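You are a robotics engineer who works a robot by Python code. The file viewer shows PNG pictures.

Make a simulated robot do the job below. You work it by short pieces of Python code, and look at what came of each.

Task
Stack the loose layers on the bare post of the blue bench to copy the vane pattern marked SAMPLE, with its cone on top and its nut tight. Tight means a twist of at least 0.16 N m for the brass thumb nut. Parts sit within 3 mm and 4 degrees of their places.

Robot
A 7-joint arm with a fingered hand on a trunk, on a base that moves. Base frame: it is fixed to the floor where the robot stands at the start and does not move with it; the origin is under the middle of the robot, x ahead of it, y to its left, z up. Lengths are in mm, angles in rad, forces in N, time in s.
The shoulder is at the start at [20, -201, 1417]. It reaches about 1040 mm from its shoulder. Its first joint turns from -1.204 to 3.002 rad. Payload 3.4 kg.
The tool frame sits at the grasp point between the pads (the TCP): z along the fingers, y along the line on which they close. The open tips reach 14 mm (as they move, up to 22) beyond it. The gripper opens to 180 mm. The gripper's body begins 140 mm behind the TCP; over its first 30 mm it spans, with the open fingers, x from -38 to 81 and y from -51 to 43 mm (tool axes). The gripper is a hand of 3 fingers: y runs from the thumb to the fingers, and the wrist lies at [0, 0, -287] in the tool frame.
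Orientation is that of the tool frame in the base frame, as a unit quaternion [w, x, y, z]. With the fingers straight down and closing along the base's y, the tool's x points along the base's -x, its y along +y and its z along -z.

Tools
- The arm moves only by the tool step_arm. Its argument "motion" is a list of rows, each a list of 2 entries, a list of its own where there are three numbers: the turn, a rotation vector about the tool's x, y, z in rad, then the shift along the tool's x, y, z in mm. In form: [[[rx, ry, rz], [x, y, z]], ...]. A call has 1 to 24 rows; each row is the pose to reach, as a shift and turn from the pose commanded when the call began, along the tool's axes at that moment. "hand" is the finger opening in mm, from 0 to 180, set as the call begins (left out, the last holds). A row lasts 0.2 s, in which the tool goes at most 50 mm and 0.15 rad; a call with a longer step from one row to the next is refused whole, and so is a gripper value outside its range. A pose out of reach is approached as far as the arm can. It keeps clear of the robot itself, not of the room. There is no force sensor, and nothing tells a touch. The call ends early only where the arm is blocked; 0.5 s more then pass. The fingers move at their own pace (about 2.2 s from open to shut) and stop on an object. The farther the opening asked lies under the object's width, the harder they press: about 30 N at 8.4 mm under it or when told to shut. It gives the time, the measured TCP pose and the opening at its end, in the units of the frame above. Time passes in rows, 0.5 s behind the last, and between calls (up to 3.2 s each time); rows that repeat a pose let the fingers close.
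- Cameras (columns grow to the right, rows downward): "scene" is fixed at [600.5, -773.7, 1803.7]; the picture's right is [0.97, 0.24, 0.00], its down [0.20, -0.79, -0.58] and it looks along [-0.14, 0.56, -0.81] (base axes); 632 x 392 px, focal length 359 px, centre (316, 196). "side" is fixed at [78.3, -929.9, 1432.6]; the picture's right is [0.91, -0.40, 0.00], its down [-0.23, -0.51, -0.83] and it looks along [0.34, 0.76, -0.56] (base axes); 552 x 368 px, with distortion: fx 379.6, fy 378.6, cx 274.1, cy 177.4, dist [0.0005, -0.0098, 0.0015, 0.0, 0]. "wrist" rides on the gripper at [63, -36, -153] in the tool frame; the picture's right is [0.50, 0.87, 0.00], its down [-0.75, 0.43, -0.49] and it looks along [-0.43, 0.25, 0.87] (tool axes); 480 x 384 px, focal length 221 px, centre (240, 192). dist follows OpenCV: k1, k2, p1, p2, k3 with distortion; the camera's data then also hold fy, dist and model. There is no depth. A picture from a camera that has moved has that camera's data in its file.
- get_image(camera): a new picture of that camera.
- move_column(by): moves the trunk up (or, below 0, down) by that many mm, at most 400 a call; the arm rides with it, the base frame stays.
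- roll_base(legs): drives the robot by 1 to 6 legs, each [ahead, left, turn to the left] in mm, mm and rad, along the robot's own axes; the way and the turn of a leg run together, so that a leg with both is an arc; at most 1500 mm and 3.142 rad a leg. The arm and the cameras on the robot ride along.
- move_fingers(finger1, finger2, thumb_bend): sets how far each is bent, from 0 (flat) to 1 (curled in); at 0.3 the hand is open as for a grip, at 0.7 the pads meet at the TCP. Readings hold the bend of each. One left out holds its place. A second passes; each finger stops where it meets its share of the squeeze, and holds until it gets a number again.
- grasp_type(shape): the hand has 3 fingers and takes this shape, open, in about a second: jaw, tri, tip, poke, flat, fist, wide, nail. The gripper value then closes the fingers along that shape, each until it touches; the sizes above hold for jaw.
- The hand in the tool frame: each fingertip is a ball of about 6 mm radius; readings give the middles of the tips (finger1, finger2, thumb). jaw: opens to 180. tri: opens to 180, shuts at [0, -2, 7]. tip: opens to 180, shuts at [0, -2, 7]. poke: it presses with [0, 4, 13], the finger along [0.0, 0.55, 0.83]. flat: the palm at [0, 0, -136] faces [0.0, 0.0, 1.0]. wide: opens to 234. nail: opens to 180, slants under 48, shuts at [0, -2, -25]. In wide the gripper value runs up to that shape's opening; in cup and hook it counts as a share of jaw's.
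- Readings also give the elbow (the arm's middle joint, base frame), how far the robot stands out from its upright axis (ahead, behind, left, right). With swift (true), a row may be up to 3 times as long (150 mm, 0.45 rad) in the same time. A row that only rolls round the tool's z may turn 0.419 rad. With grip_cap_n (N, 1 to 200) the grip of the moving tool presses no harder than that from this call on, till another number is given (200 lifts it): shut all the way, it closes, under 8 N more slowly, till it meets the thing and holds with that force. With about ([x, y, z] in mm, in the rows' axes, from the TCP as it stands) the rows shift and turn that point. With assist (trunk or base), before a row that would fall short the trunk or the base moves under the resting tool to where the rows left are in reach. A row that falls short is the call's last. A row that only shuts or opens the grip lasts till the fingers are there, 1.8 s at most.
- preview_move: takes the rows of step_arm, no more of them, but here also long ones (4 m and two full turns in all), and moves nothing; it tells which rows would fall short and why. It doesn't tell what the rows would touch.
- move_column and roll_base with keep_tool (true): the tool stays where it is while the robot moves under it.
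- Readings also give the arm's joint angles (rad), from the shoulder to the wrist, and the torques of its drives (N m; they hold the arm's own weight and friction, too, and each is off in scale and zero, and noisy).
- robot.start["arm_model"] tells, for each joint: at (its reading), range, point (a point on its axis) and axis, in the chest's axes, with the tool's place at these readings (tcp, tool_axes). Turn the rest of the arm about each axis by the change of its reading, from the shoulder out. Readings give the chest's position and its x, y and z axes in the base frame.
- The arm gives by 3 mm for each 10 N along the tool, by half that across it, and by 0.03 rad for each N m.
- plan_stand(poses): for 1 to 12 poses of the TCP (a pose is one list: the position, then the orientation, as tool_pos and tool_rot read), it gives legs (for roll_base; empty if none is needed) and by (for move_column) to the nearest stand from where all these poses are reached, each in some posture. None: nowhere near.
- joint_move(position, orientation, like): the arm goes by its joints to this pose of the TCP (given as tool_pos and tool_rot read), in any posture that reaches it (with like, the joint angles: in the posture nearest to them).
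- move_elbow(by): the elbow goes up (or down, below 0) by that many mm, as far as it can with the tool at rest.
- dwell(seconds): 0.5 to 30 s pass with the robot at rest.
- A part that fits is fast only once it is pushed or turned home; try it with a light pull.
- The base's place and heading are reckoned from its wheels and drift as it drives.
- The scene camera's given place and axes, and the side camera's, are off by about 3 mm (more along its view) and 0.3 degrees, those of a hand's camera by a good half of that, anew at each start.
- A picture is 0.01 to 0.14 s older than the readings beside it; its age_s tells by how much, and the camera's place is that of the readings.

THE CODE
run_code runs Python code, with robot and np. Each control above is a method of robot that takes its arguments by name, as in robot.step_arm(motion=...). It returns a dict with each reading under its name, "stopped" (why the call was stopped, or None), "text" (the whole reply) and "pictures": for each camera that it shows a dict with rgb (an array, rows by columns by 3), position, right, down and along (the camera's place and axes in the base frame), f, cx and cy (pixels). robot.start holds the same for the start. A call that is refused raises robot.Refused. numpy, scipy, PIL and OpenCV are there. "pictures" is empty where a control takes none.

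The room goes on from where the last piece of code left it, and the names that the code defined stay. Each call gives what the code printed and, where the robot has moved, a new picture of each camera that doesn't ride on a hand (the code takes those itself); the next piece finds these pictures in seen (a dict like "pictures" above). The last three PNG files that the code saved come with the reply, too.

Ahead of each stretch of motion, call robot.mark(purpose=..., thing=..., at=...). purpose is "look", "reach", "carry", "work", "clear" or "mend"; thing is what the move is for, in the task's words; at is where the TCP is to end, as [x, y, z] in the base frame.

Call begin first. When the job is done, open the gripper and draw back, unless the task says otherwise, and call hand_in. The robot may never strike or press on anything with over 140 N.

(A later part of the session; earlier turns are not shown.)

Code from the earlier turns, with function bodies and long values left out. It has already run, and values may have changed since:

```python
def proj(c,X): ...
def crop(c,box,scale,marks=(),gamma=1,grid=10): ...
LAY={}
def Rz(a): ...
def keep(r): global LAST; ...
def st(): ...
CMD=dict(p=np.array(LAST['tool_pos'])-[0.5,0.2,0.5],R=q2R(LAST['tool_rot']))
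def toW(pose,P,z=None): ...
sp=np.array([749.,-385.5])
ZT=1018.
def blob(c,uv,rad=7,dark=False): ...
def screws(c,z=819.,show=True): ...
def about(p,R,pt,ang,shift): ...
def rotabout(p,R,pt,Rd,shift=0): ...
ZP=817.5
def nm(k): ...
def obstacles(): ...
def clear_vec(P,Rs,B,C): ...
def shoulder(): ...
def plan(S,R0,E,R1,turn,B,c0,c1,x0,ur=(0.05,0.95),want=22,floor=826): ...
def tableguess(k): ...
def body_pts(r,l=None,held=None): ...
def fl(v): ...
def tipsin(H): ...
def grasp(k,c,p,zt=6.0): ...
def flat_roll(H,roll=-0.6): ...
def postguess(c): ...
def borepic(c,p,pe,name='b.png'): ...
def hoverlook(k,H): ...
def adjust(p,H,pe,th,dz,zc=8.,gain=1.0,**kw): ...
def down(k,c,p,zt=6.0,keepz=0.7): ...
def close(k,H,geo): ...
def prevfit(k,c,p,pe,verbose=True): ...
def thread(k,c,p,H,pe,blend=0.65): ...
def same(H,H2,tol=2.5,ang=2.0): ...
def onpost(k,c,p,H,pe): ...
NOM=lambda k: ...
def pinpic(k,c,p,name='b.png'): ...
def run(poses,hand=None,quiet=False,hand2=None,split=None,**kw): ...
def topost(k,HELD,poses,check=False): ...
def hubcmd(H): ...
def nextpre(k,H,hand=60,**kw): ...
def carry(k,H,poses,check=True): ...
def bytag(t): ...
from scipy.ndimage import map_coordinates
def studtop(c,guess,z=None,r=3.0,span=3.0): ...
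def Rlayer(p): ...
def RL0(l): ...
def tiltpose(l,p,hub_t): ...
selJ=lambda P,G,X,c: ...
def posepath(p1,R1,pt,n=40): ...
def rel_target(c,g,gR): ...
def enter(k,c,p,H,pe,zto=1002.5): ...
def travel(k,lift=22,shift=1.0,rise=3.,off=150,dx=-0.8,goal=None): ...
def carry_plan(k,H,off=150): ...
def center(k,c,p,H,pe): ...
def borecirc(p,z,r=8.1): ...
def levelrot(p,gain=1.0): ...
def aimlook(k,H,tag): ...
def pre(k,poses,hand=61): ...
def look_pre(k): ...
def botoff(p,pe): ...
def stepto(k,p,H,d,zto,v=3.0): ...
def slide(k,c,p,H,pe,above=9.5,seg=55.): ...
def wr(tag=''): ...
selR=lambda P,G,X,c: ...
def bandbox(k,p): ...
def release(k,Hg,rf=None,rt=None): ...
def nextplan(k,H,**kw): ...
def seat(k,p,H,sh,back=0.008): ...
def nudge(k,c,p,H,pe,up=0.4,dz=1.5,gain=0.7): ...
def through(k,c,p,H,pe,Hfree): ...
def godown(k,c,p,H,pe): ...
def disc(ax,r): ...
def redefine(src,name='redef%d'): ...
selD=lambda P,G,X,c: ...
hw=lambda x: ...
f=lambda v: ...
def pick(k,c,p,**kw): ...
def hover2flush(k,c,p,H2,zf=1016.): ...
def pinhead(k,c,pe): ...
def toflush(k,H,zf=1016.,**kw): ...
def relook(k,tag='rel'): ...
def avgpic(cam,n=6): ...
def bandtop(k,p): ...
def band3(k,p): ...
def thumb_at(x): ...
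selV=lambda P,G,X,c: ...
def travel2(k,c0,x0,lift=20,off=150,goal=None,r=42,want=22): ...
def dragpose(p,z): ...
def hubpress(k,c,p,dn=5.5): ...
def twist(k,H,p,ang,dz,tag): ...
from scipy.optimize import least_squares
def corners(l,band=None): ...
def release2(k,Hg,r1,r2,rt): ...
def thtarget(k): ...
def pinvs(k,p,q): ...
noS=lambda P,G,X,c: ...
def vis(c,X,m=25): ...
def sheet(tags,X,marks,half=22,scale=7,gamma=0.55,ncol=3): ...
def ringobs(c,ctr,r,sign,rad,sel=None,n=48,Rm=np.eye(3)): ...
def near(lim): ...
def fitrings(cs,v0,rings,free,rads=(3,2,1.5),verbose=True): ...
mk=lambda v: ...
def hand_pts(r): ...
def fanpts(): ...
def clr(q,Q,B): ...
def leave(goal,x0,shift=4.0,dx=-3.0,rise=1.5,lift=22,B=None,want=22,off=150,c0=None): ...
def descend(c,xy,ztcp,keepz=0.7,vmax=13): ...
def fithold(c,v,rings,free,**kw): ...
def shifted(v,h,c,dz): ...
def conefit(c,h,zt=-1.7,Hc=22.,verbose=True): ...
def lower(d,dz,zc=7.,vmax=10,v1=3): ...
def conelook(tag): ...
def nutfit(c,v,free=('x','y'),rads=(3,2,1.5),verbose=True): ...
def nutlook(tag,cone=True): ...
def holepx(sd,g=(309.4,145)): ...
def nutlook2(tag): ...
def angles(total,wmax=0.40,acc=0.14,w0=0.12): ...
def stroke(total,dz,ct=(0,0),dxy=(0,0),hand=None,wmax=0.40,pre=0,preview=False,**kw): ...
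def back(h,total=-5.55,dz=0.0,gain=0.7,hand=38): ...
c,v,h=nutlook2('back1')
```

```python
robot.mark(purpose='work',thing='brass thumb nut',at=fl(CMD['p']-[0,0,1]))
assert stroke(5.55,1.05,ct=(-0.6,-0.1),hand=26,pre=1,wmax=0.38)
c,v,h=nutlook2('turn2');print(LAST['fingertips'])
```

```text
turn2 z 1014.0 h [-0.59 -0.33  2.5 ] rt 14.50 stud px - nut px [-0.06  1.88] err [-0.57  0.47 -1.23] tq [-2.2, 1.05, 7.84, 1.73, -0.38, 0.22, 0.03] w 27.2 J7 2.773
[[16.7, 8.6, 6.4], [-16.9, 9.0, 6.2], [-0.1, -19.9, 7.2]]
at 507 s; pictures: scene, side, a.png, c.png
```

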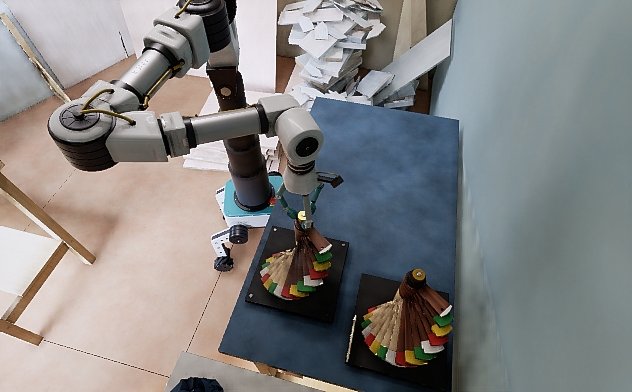

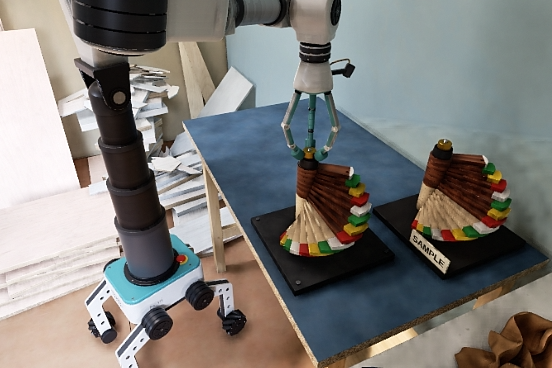

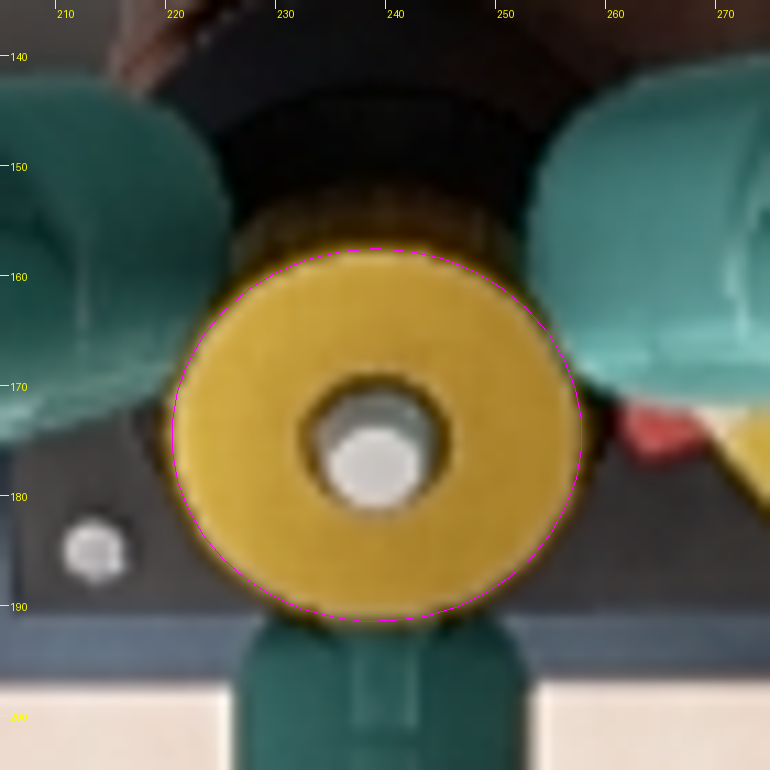

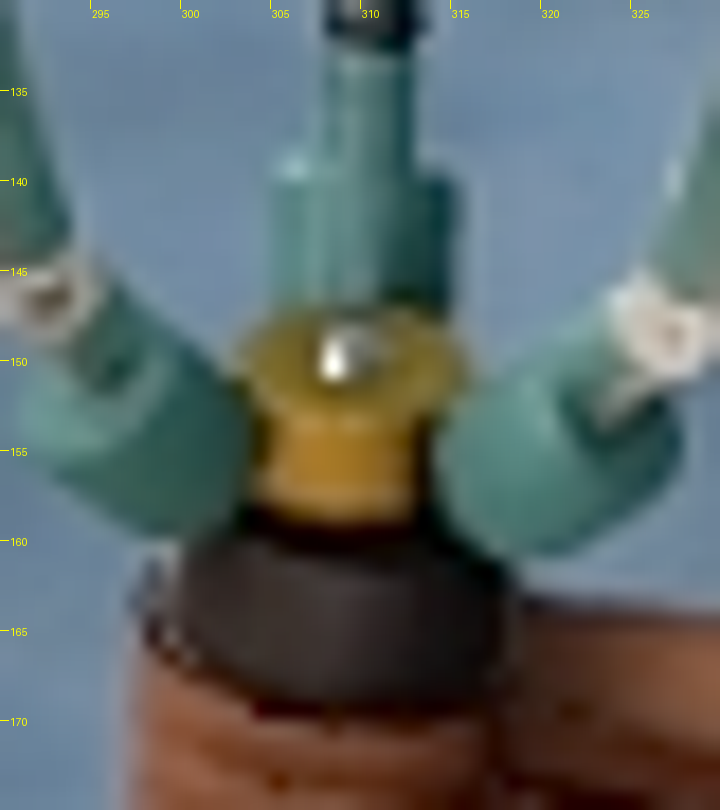

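```python
SD0=avgpic('side',8);SC0=avgpic('scene',8)
back(h,dz=0.0,gain=0.5)
c,v,h=nutlook2('back2')
robot.mark(purpose='work',thing='brass thumb nut',at=fl(CMD['p']-[0,0,1]))
assert stroke(5.55,1.05,ct=0.6*(h[:2]-0.2),hand=26,pre=1,wmax=0.38)
c,v,h=nutlook2('turn3');print(LAST['fingertips'])
sd=avgpic('side',6);crop(sd,(275,135,385,265),7.5,[],gamma=0.7).save('b.png')
```

```text
back2 z 1014.4 h [-0.32  0.28  2.5 ] rt 14.47 stud px - nut px [0.03 1.44] err [ 1.06  0.8  -0.86] tq [-1.77, 5.46, 8.5, 0.27, -0.79, -0.1, -0.06] w 39.0 J7 -2.77
turn3 z 1012.8 h [-0.39  0.26  2.5 ] rt 14.52 stud px - nut px [0.06 2.21] err [-0.32  0.05 -1.42] tq [-1.91, -0.32, 8.18, 1.96, -0.37, 0.43, 0.03] w 27.9 J7 2.782
[[15.8, 8.6, 6.5], [-16.1, 9.7, 6.3], [0.4, -17.7, 6.9]]
at 515 s; pictures: scene, side, a.png, c.png, b.png
```

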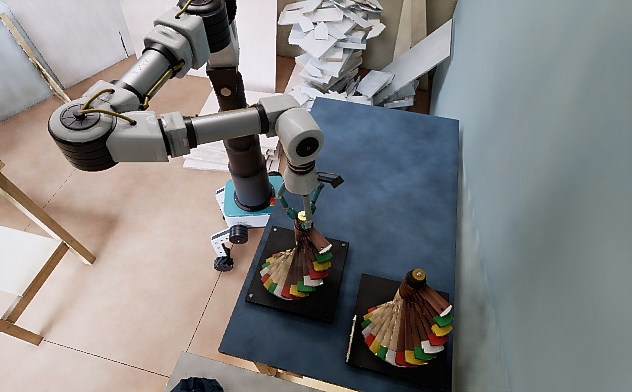

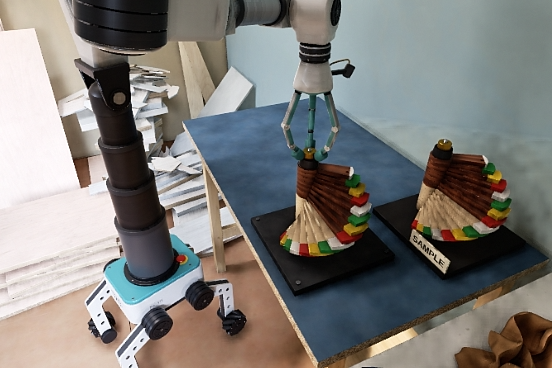

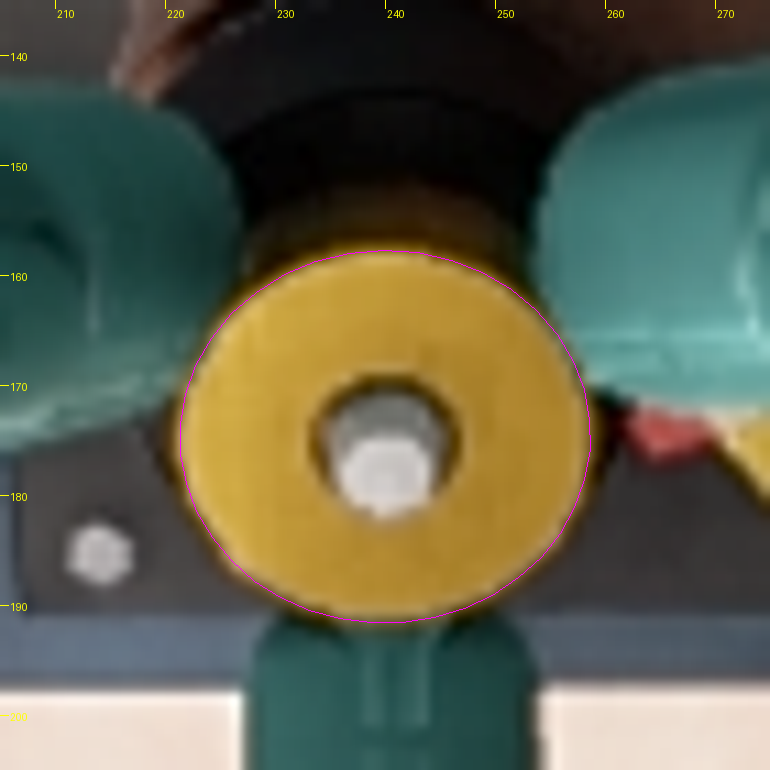

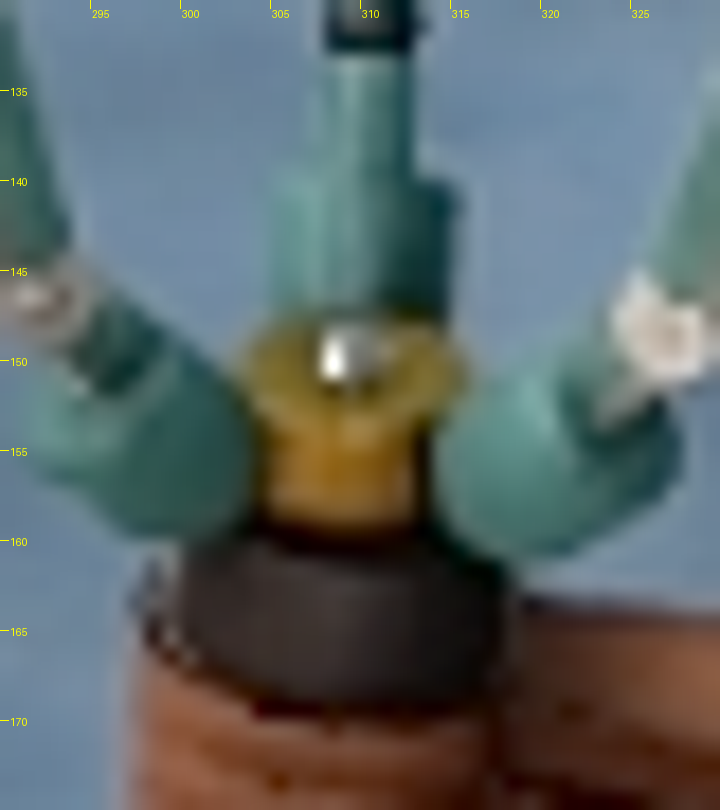

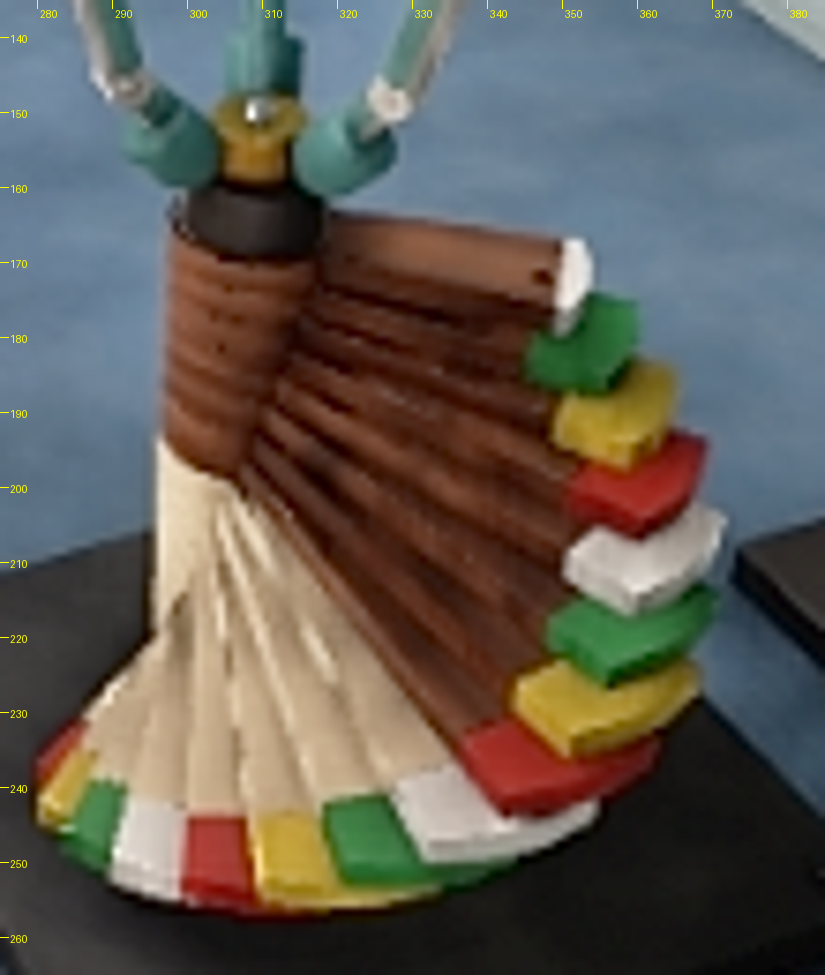

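```python
back(h,dz=-0.2,gain=0.5)
c,v,h=nutlook2('back3')
robot.mark(purpose='work',thing='brass thumb nut',at=fl(CMD['p']-[0,0,1]))
CT=0.6*(h[:2]-0.2)
assert stroke(2.8,0.5,ct=CT,hand=26,pre=1,wmax=0.36)
c,v,h=nutlook2('turn4a');print(LAST['fingertips'])
def fanview(name='b.png'):
    sd=avgpic('side',6);crop(sd,(275,135,385,265),7.5,[],gamma=0.7).save(name)
    out=[]
    for box in ((340,186,372,208),(335,215,372,246),(305,238,345,258),(277,230,302,256)):
        A=SD0['rgb'][box[1]:box[3],box[0]:box[2]].astype(np.float32);B=sd['rgb'][box[1]:box[3],box[0]:box[2]].astype(np.float32)
        Y,X=np.mgrid[4:A.shape[0]-4,4:A.shape[1]-4]
        def f(d): return np.concatenate([(map_coordinates(B[...,j],[Y+d[1],X+d[0]],order=1,mode='nearest')*d[2]-A[Y,X,j]).ravel() for j in range(3)])
        out.append(min((least_squares(f,[0.01,y0,1.],loss='soft_l1',f_scale=10,diff_step=None) for y0 in (0.01,-1.5,-3.01)),key=lambda r:r.cost).x[:2].round(2).tolist())
    print('tip shifts px',out);return sd
sd=fanview()
```

```text
back3 z 1013.1 h [ 0.79 -0.29  2.5 ] rt 14.55 stud px - nut px [0.11 1.65] err [-0.83  0.62 -1.28] tq [-1.76, 5.16, 8.76, 0.53, -0.81, -0.05, -0.05] w 38.5 J7 -2.766
turn4a z 1012.4 h [-0.51 -0.46  2.5 ] rt 14.62 stud px - nut px [-0.15  0.35] err [ 0.97  1.07 -1.53] tq [-0.87, 3.14, 8.69, 1.66, -0.27, -0.18, 0.04] w 28.6 J7 0.031
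[[15.3, 9.1, 7.4], [-15.8, 9.2, 5.9], [0.2, -19.4, 6.3]]
tip shifts px [[0.01, 0.01], [0.05, 0.05], [0.0, -0.01], [0.01, -0.01]]
at 522 s; pictures: scene, side, a.png, c.png, b.png
```

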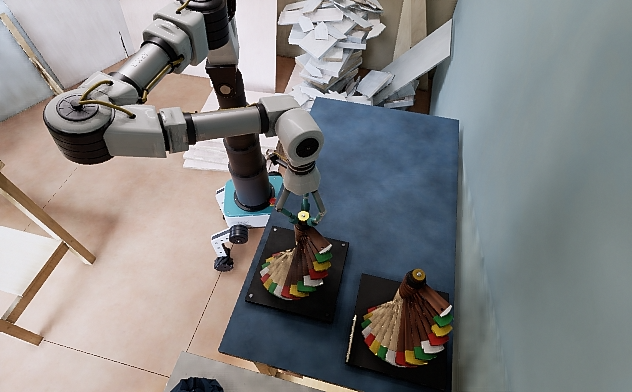

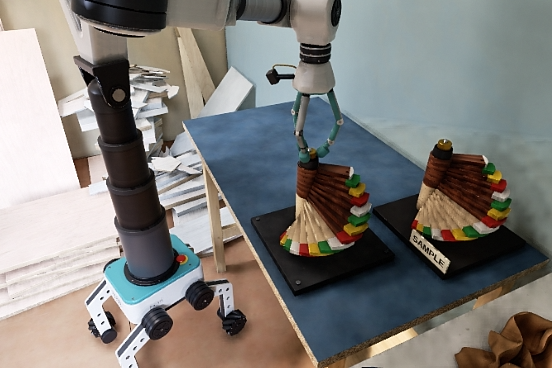

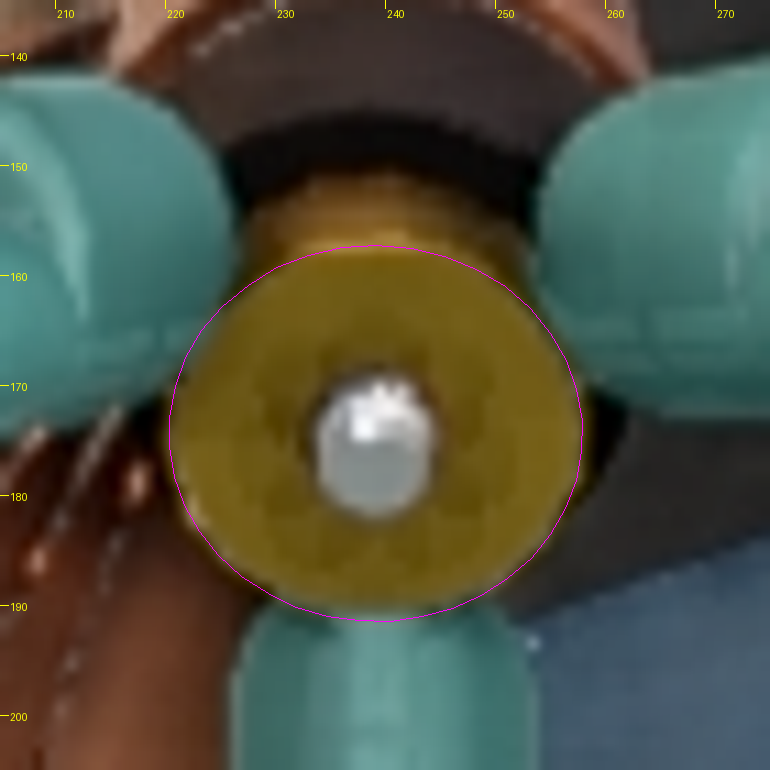

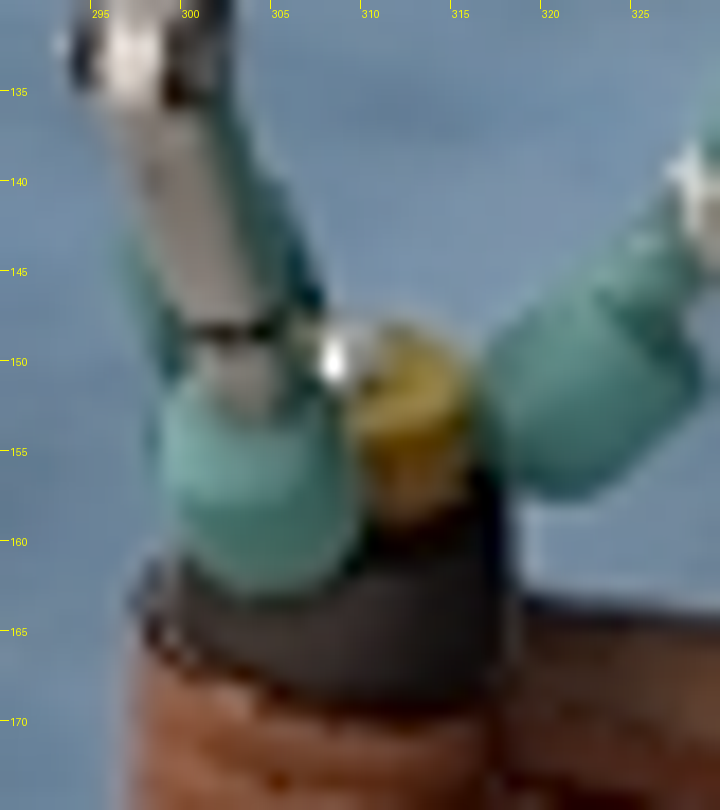

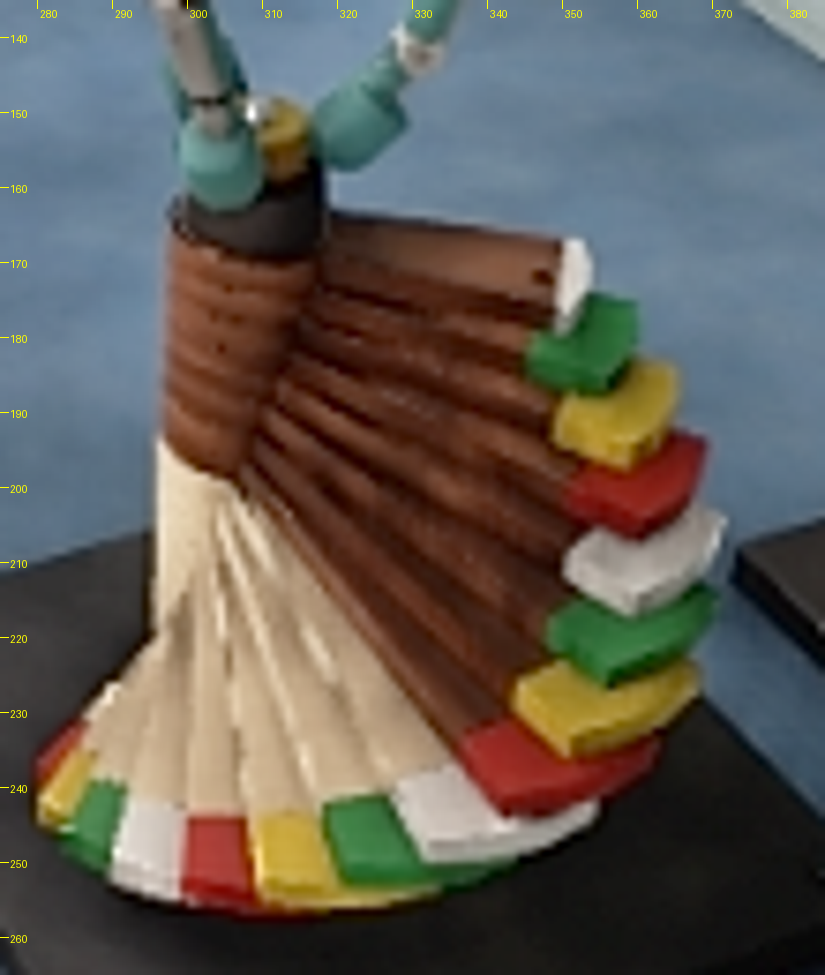

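```python
assert stroke(2.75,0.5,ct=0.6*(h[:2]-0.2),wmax=0.36)
c,v,h=nutlook2('turn4b');print(LAST['fingertips']);sd=fanview()
```

```text
turn4b z 1012.4 h [-0.85 -0.78  2.5 ] rt 14.51 stud px - nut px [0.92 2.34] err [-0.92  0.33 -0.99] tq [-0.04, -0.61, 10.36, 0.53, -1.32, 0.68, 0.05] w 29.0 J7 2.77
[[15.0, 9.0, 6.3], [-15.8, 9.2, 5.9], [0.2, -19.4, 6.3]]
tip shifts px [[0.01, 0.01], [0.02, 0.01], [0.01, 0.01], [0.01, 0.01]]
at 525 s; pictures: scene, side, a.png, c.png, b.png
```

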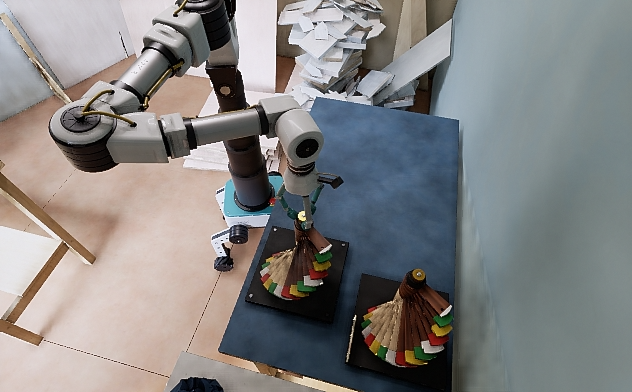

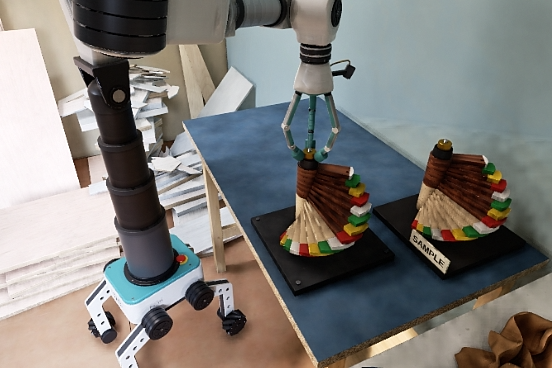

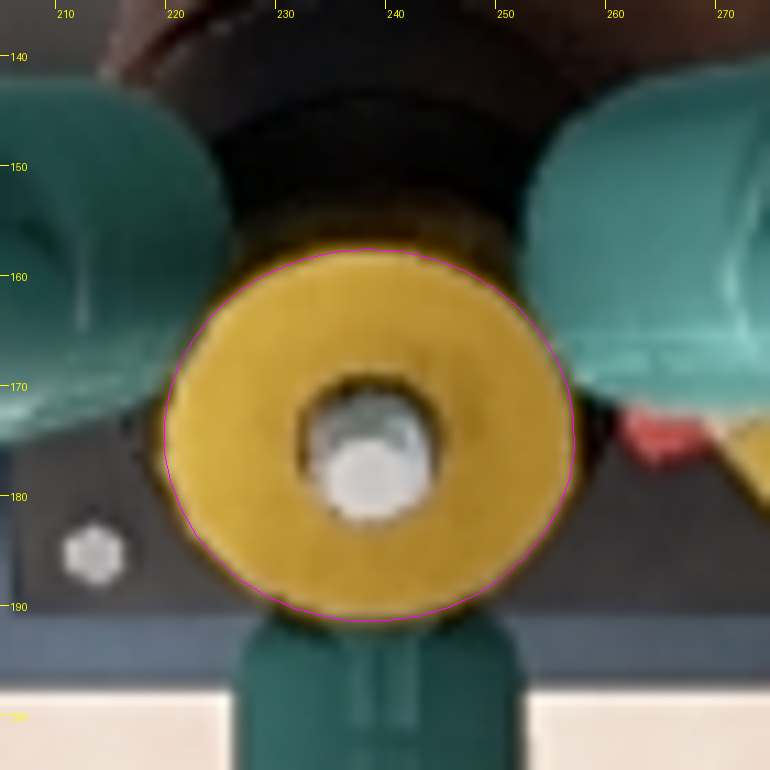

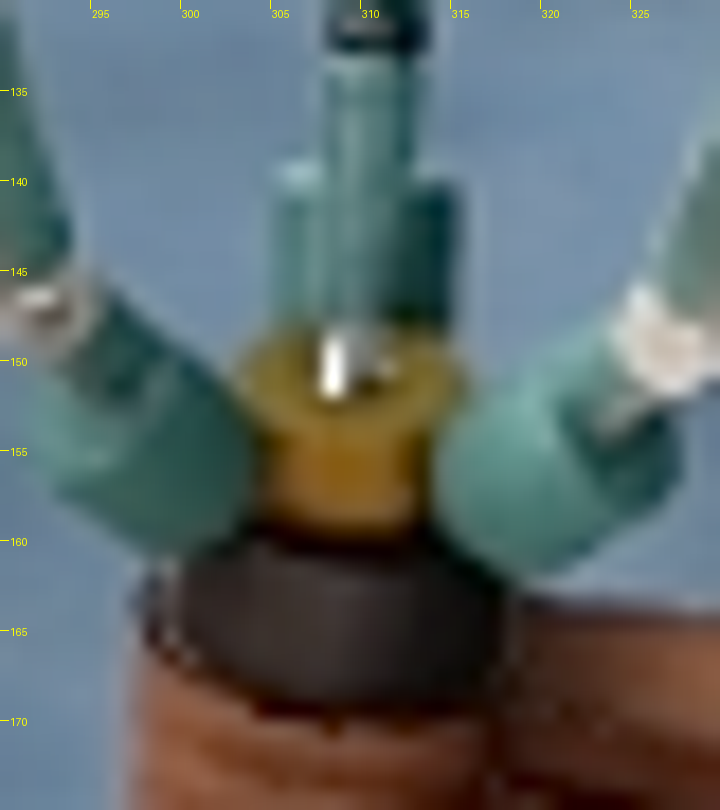

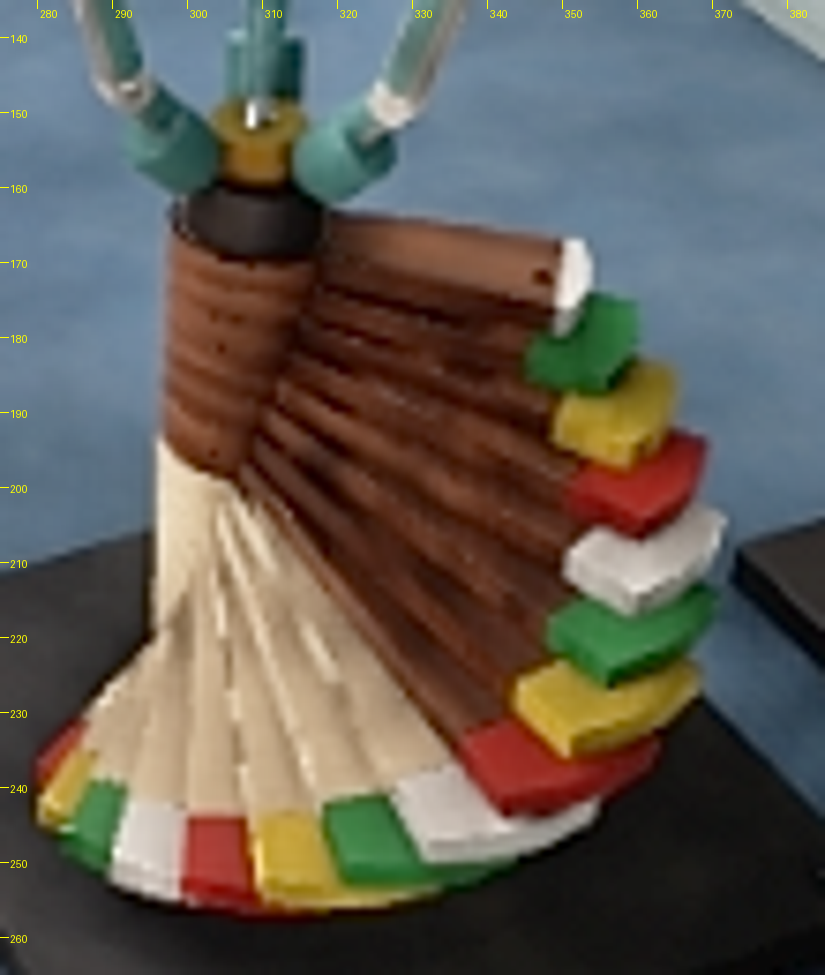

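```python
back(h,dz=-0.3,gain=0.6)
c,v,h=nutlook2('back4')
robot.mark(purpose='work',thing='brass thumb nut',at=fl(CMD['p']-[0,0,0.5]))
assert stroke(2.8,0.4,ct=0.5*(h[:2]-[0,0]),hand=26,pre=1,wmax=0.36)
c,v,h=nutlook2('turn5a');print(LAST['fingertips']);sd=fanview()
```

```text
back4 z 1012.8 h [-0.33  0.09  2.5 ] rt 14.47 stud px - nut px [0.36 2.15] err [-0.26  1.49 -0.88] tq [-0.78, 4.47, 8.37, 0.02, -0.89, 0.09, -0.02] w 37.2 J7 -2.765
turn5a z 1012.2 h [ 0.4  -0.85  2.5 ] rt 14.69 stud px - nut px [0.16 1.22] err [ 0.85  0.94 -1.13] tq [-0.33, 3.38, 9.26, 0.1, -1.36, -0.15, 0.08] w 28.2 J7 0.028
[[16.1, 8.7, 6.7], [-15.1, 8.9, 6.6], [0.0, -18.8, 6.1]]
tip shifts px [[-0.12, -0.04], [-0.18, -0.01], [-0.05, -0.13], [0.0, -0.03]]
at 532 s; pictures: scene, side, a.png, c.png, b.png
```

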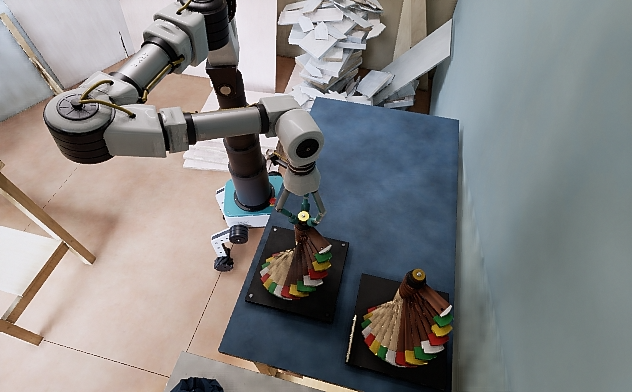

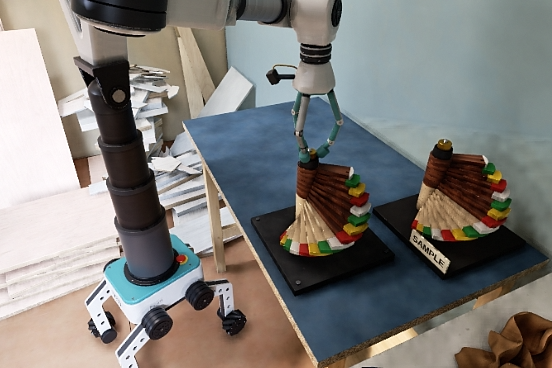

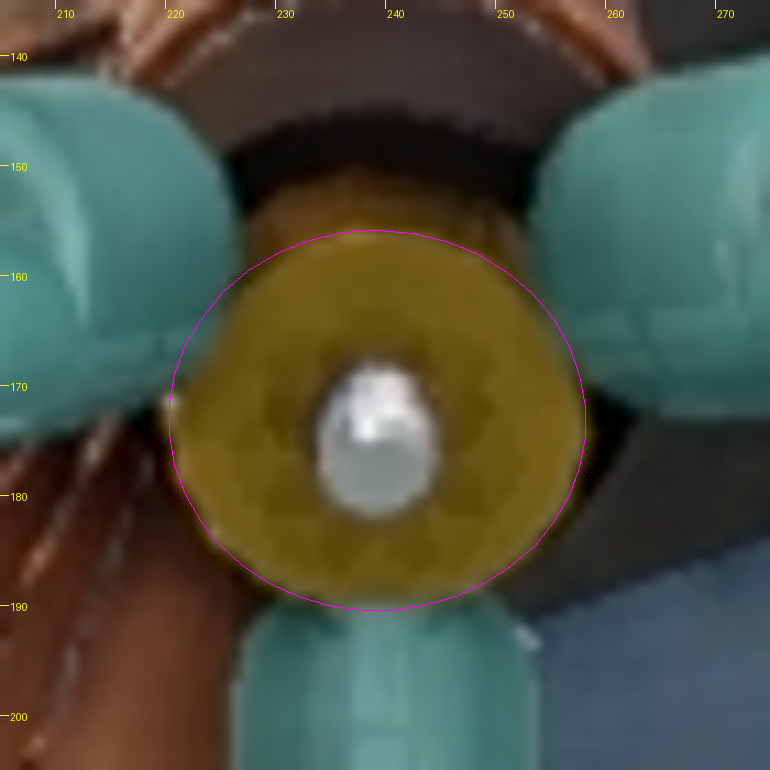

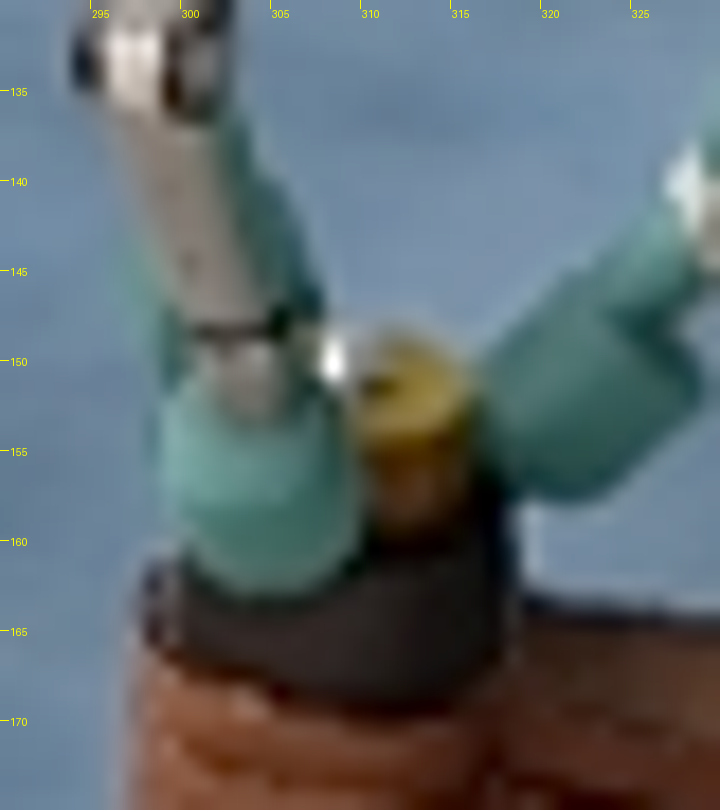

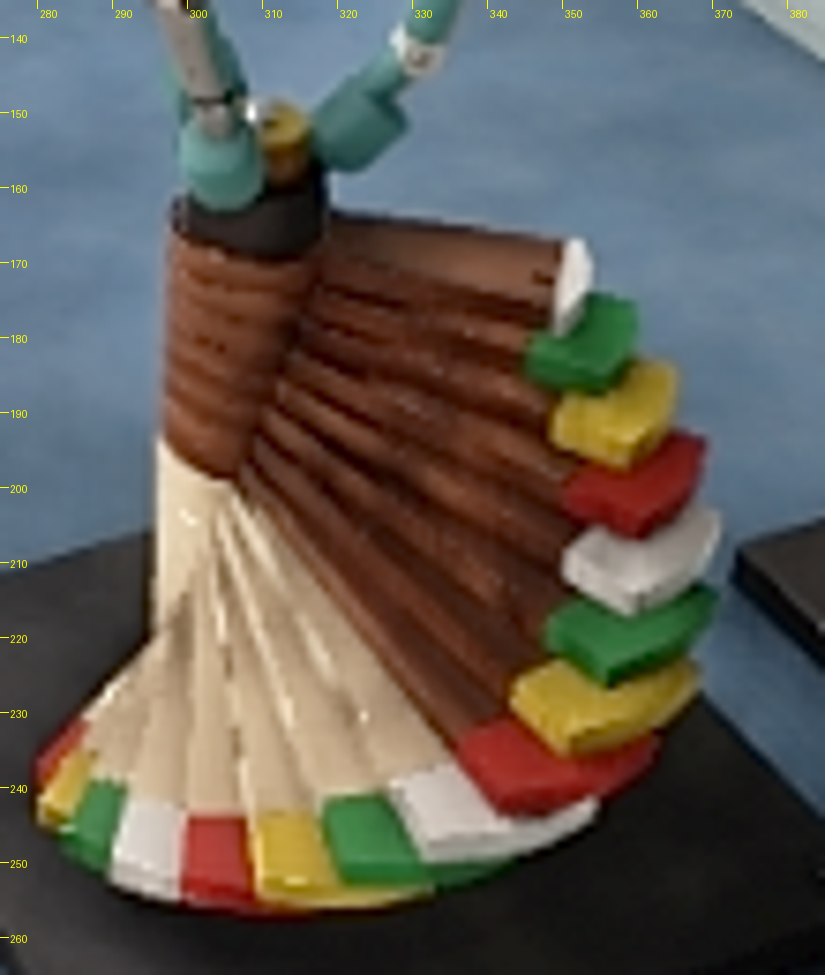

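```python
assert stroke(2.75,0.4,ct=0.4*h[:2],wmax=0.33)
c,v,h=nutlook2('turn5b');print(LAST['fingertips']);sd=fanview()
```

```text
turn5b z 1012.1 h [-0.1  -0.88  2.5 ] rt 14.46 stud px - nut px [-0.32  2.8 ] err [-0.29  0.68 -0.78] tq [-1.23, -0.36, 7.87, 1.29, -0.21, 0.48, 0.16] w 28.8 J7 2.763
[[12.0, 11.6, 5.6], [-15.7, 9.5, 5.8], [0.0, -18.8, 6.1]]
tip shifts px [[-0.29, -0.07], [-0.42, -0.1], [-0.1, -0.08], [0.01, 0.0]]
at 535 s; pictures: scene, side, a.png, c.png, b.png
```

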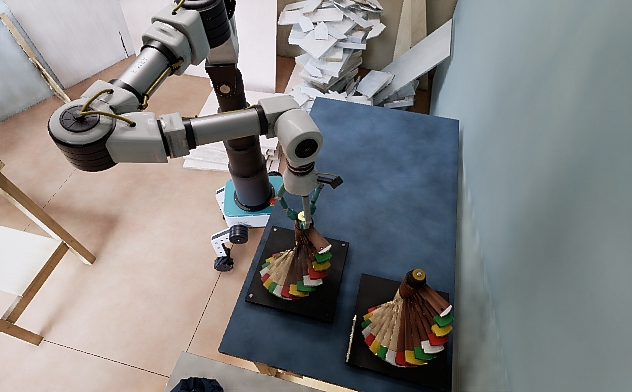

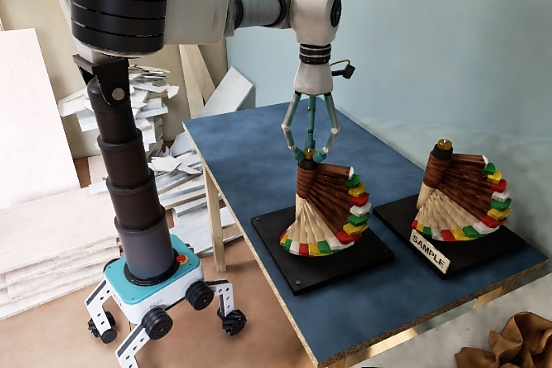

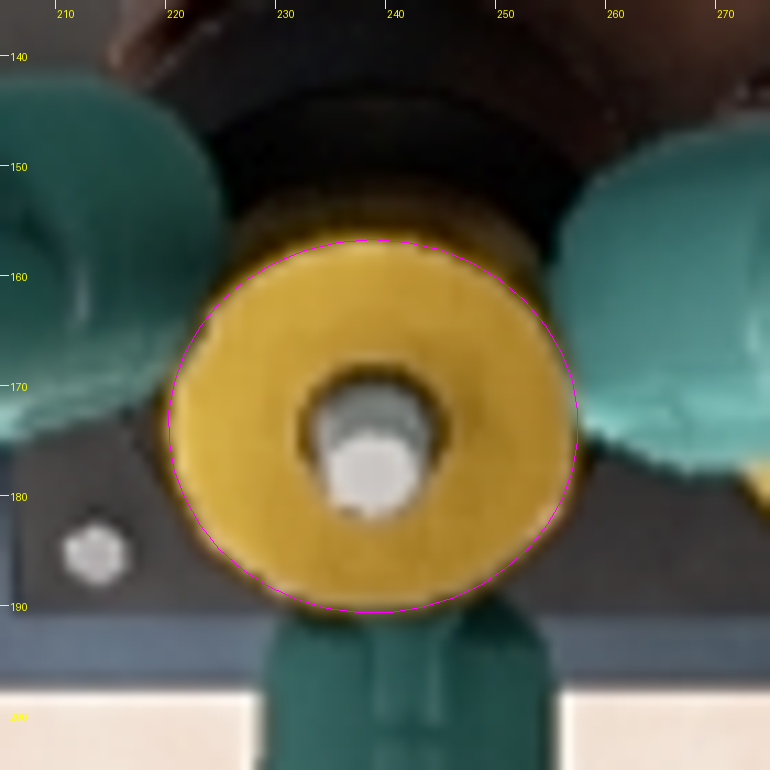

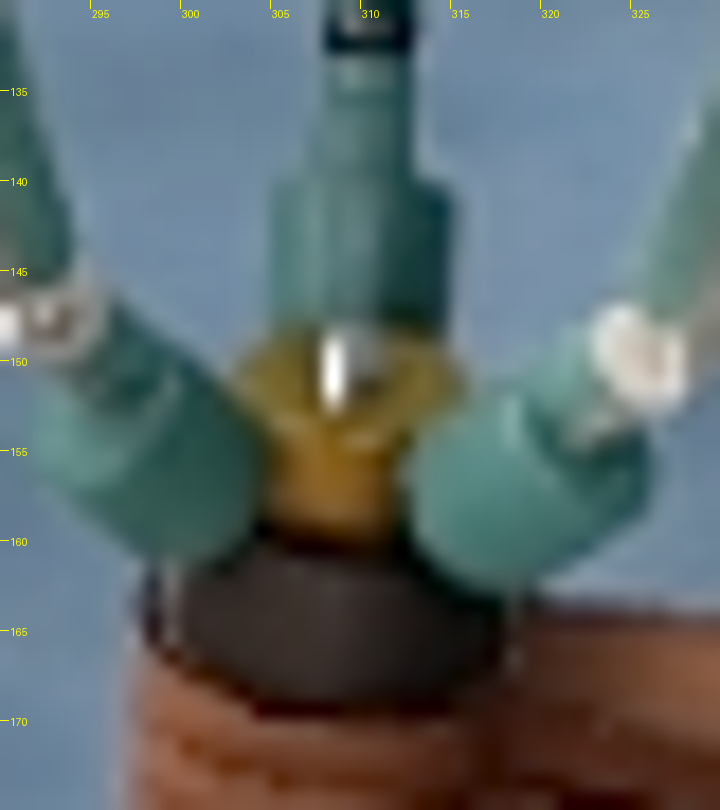

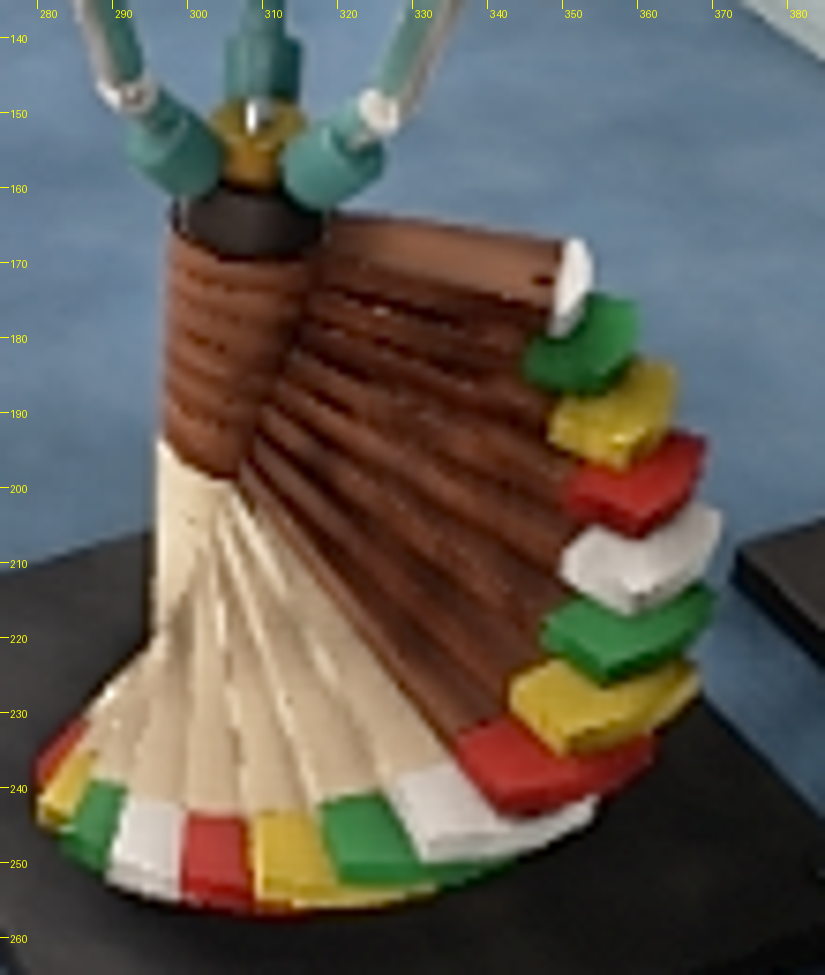

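```python
back(h,total=-4.19,dz=0.0,gain=0.5)
c,v,h=nutlook2('back5');sd=fanview()
robot.mark(purpose='work',thing='brass thumb nut',at=fl(CMD['p']))
assert stroke(0.7,0.05,ct=0.4*h[:2],hand=22,pre=2,wmax=0.2,grip_cap_n=25)
c,v,h=nutlook2('turn6a');print(LAST['fingertips']);sd=fanview()
```

```text
back5 z 1012.0 h [-0.13  0.13  2.5 ] rt 14.38 stud px - nut px [0.34 1.09] err [ 1.12  0.91 -0.89] tq [-1.68, 3.77, 8.51, 0.62, -0.96, 0.04, -0.06] w 37.2 J7 -1.398
tip shifts px [[-0.13, 0.0], [-0.44, -0.03], [-0.06, -0.04], [0.0, 0.01]]
turn6a z 1011.7 h [ 1.37 -0.4   2.5 ] rt 14.62 stud px - nut px [0.3 1. ] err [ 3.64  0.98 -1.16] tq [-1.91, 5.22, 8.04, 1.33, 0.1, -0.57, 0.5] w 26.4 J7 -0.716
[[19.0, 6.2, 6.8], [-8.5, 13.1, 5.9], [-0.4, -17.9, 6.4]]
tip shifts px [[-0.34, -0.1], [-0.49, -0.13], [-0.27, -0.33], [0.01, -0.03]]
at 541 s; pictures: scene, side, a.png, c.png, b.png
```

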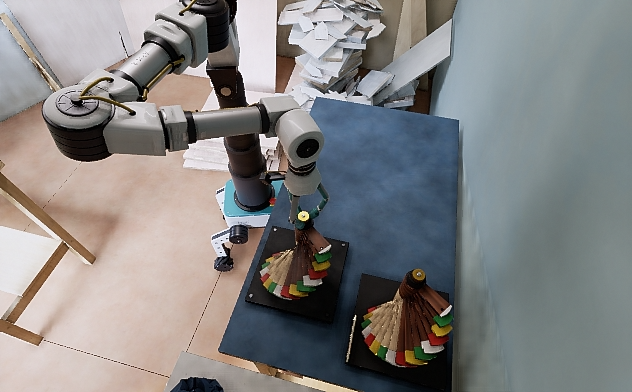

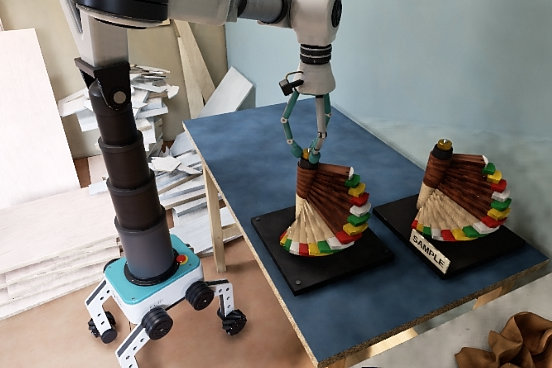

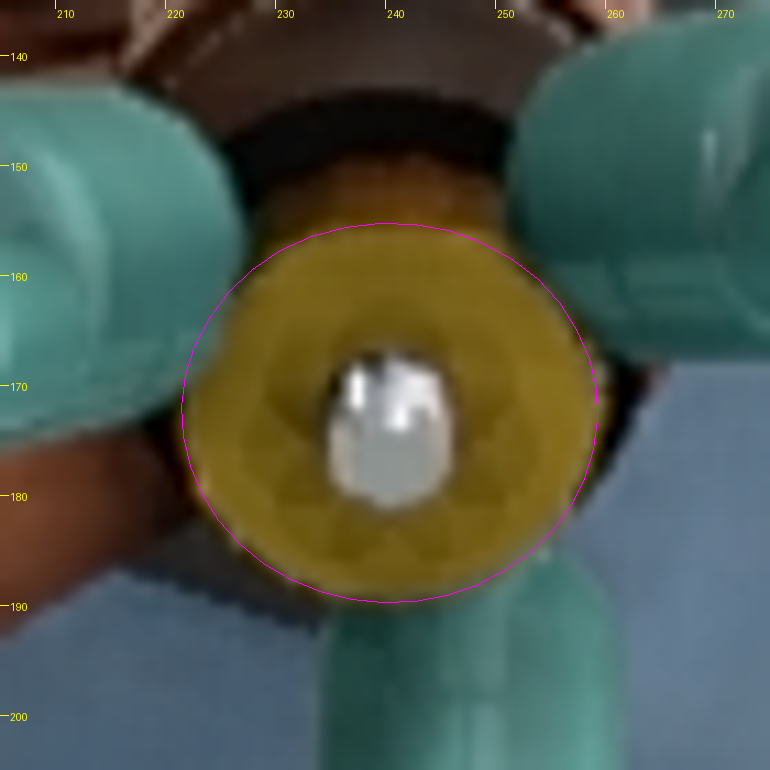

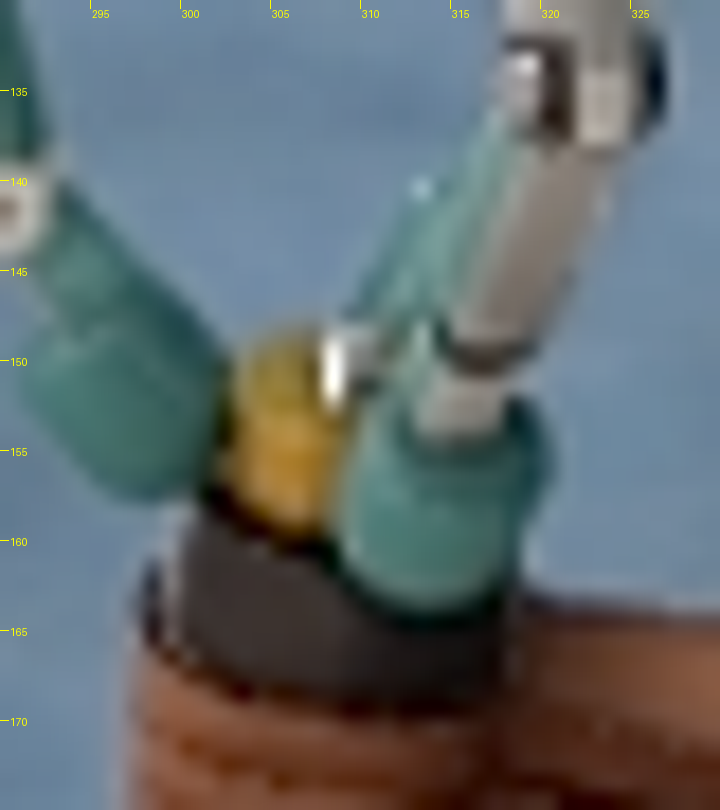

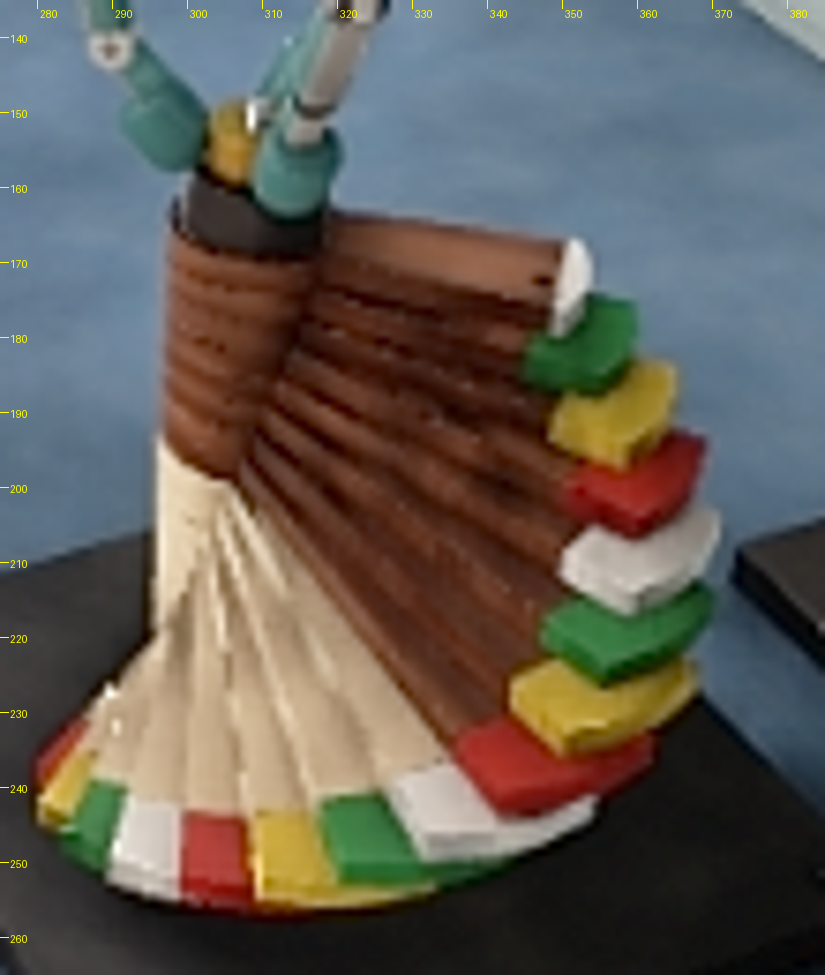

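```python
SD1=avgpic('side',10);SC1=avgpic('scene',10);CW1=avgpic('wrist',8);CW1['position']=c['position'];CW1['tag']='tight'
def tipmarks(ctr,k,th=None,pitch=0.,roll=0.,dz=0.):
    l=LAY[k];L=l['L'];hw=lambda x:l['w0']+l['k']*x;xb=L-l['band'];q=[ctr[0],ctr[1],NOM(k) if th is None else th,ZP+10*k+dz,roll,pitch]
    return toW(q,np.array([[xb,-hw(xb)+12],[xb,-hw(xb)],[L-4,-hw(L-4)],[L,-8],[L,4]]))
print('sample post',sp,'side has dist',[k for k in SD1.keys()])
print('stud px side',proj(SD1,[445,-295.3,ZT]),'scene',proj(SC1,[445,-295.3,ZT]),' sample',proj(SD1,[*sp,ZT]),proj(SC1,[*sp,ZT]))
crop(SD1,(275,140,385,265),8,[tipmarks([445,-295.3],k) for k in range(1,17)]+[np.array([445,-295.3,ZT])],gamma=0.7).save('a.png')
crop(SD1,(405,130,515,255),8,[tipmarks(sp,k) for k in range(1,17)]+[np.array([*sp,ZT])],gamma=0.7).save('b.png')
crop(CW1,(60,0,300,240),4.2,[tipmarks([445,-295.3],k) for k in range(1,17)],gamma=0.7).save('c.png')
```

```text
sample post [ 749.  -385.5] side has dist ['position', 'right', 'down', 'along', 'f', 'cx', 'cy', 'fy', 'dist', 'model', 'age_s', 'rgb']
stud px side [309.69 149.95] scene [302.23 214.96]  sample [445.44 141.32] [417.96 273.18]
at 541 s; pictures: a.png, b.png, c.png
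```

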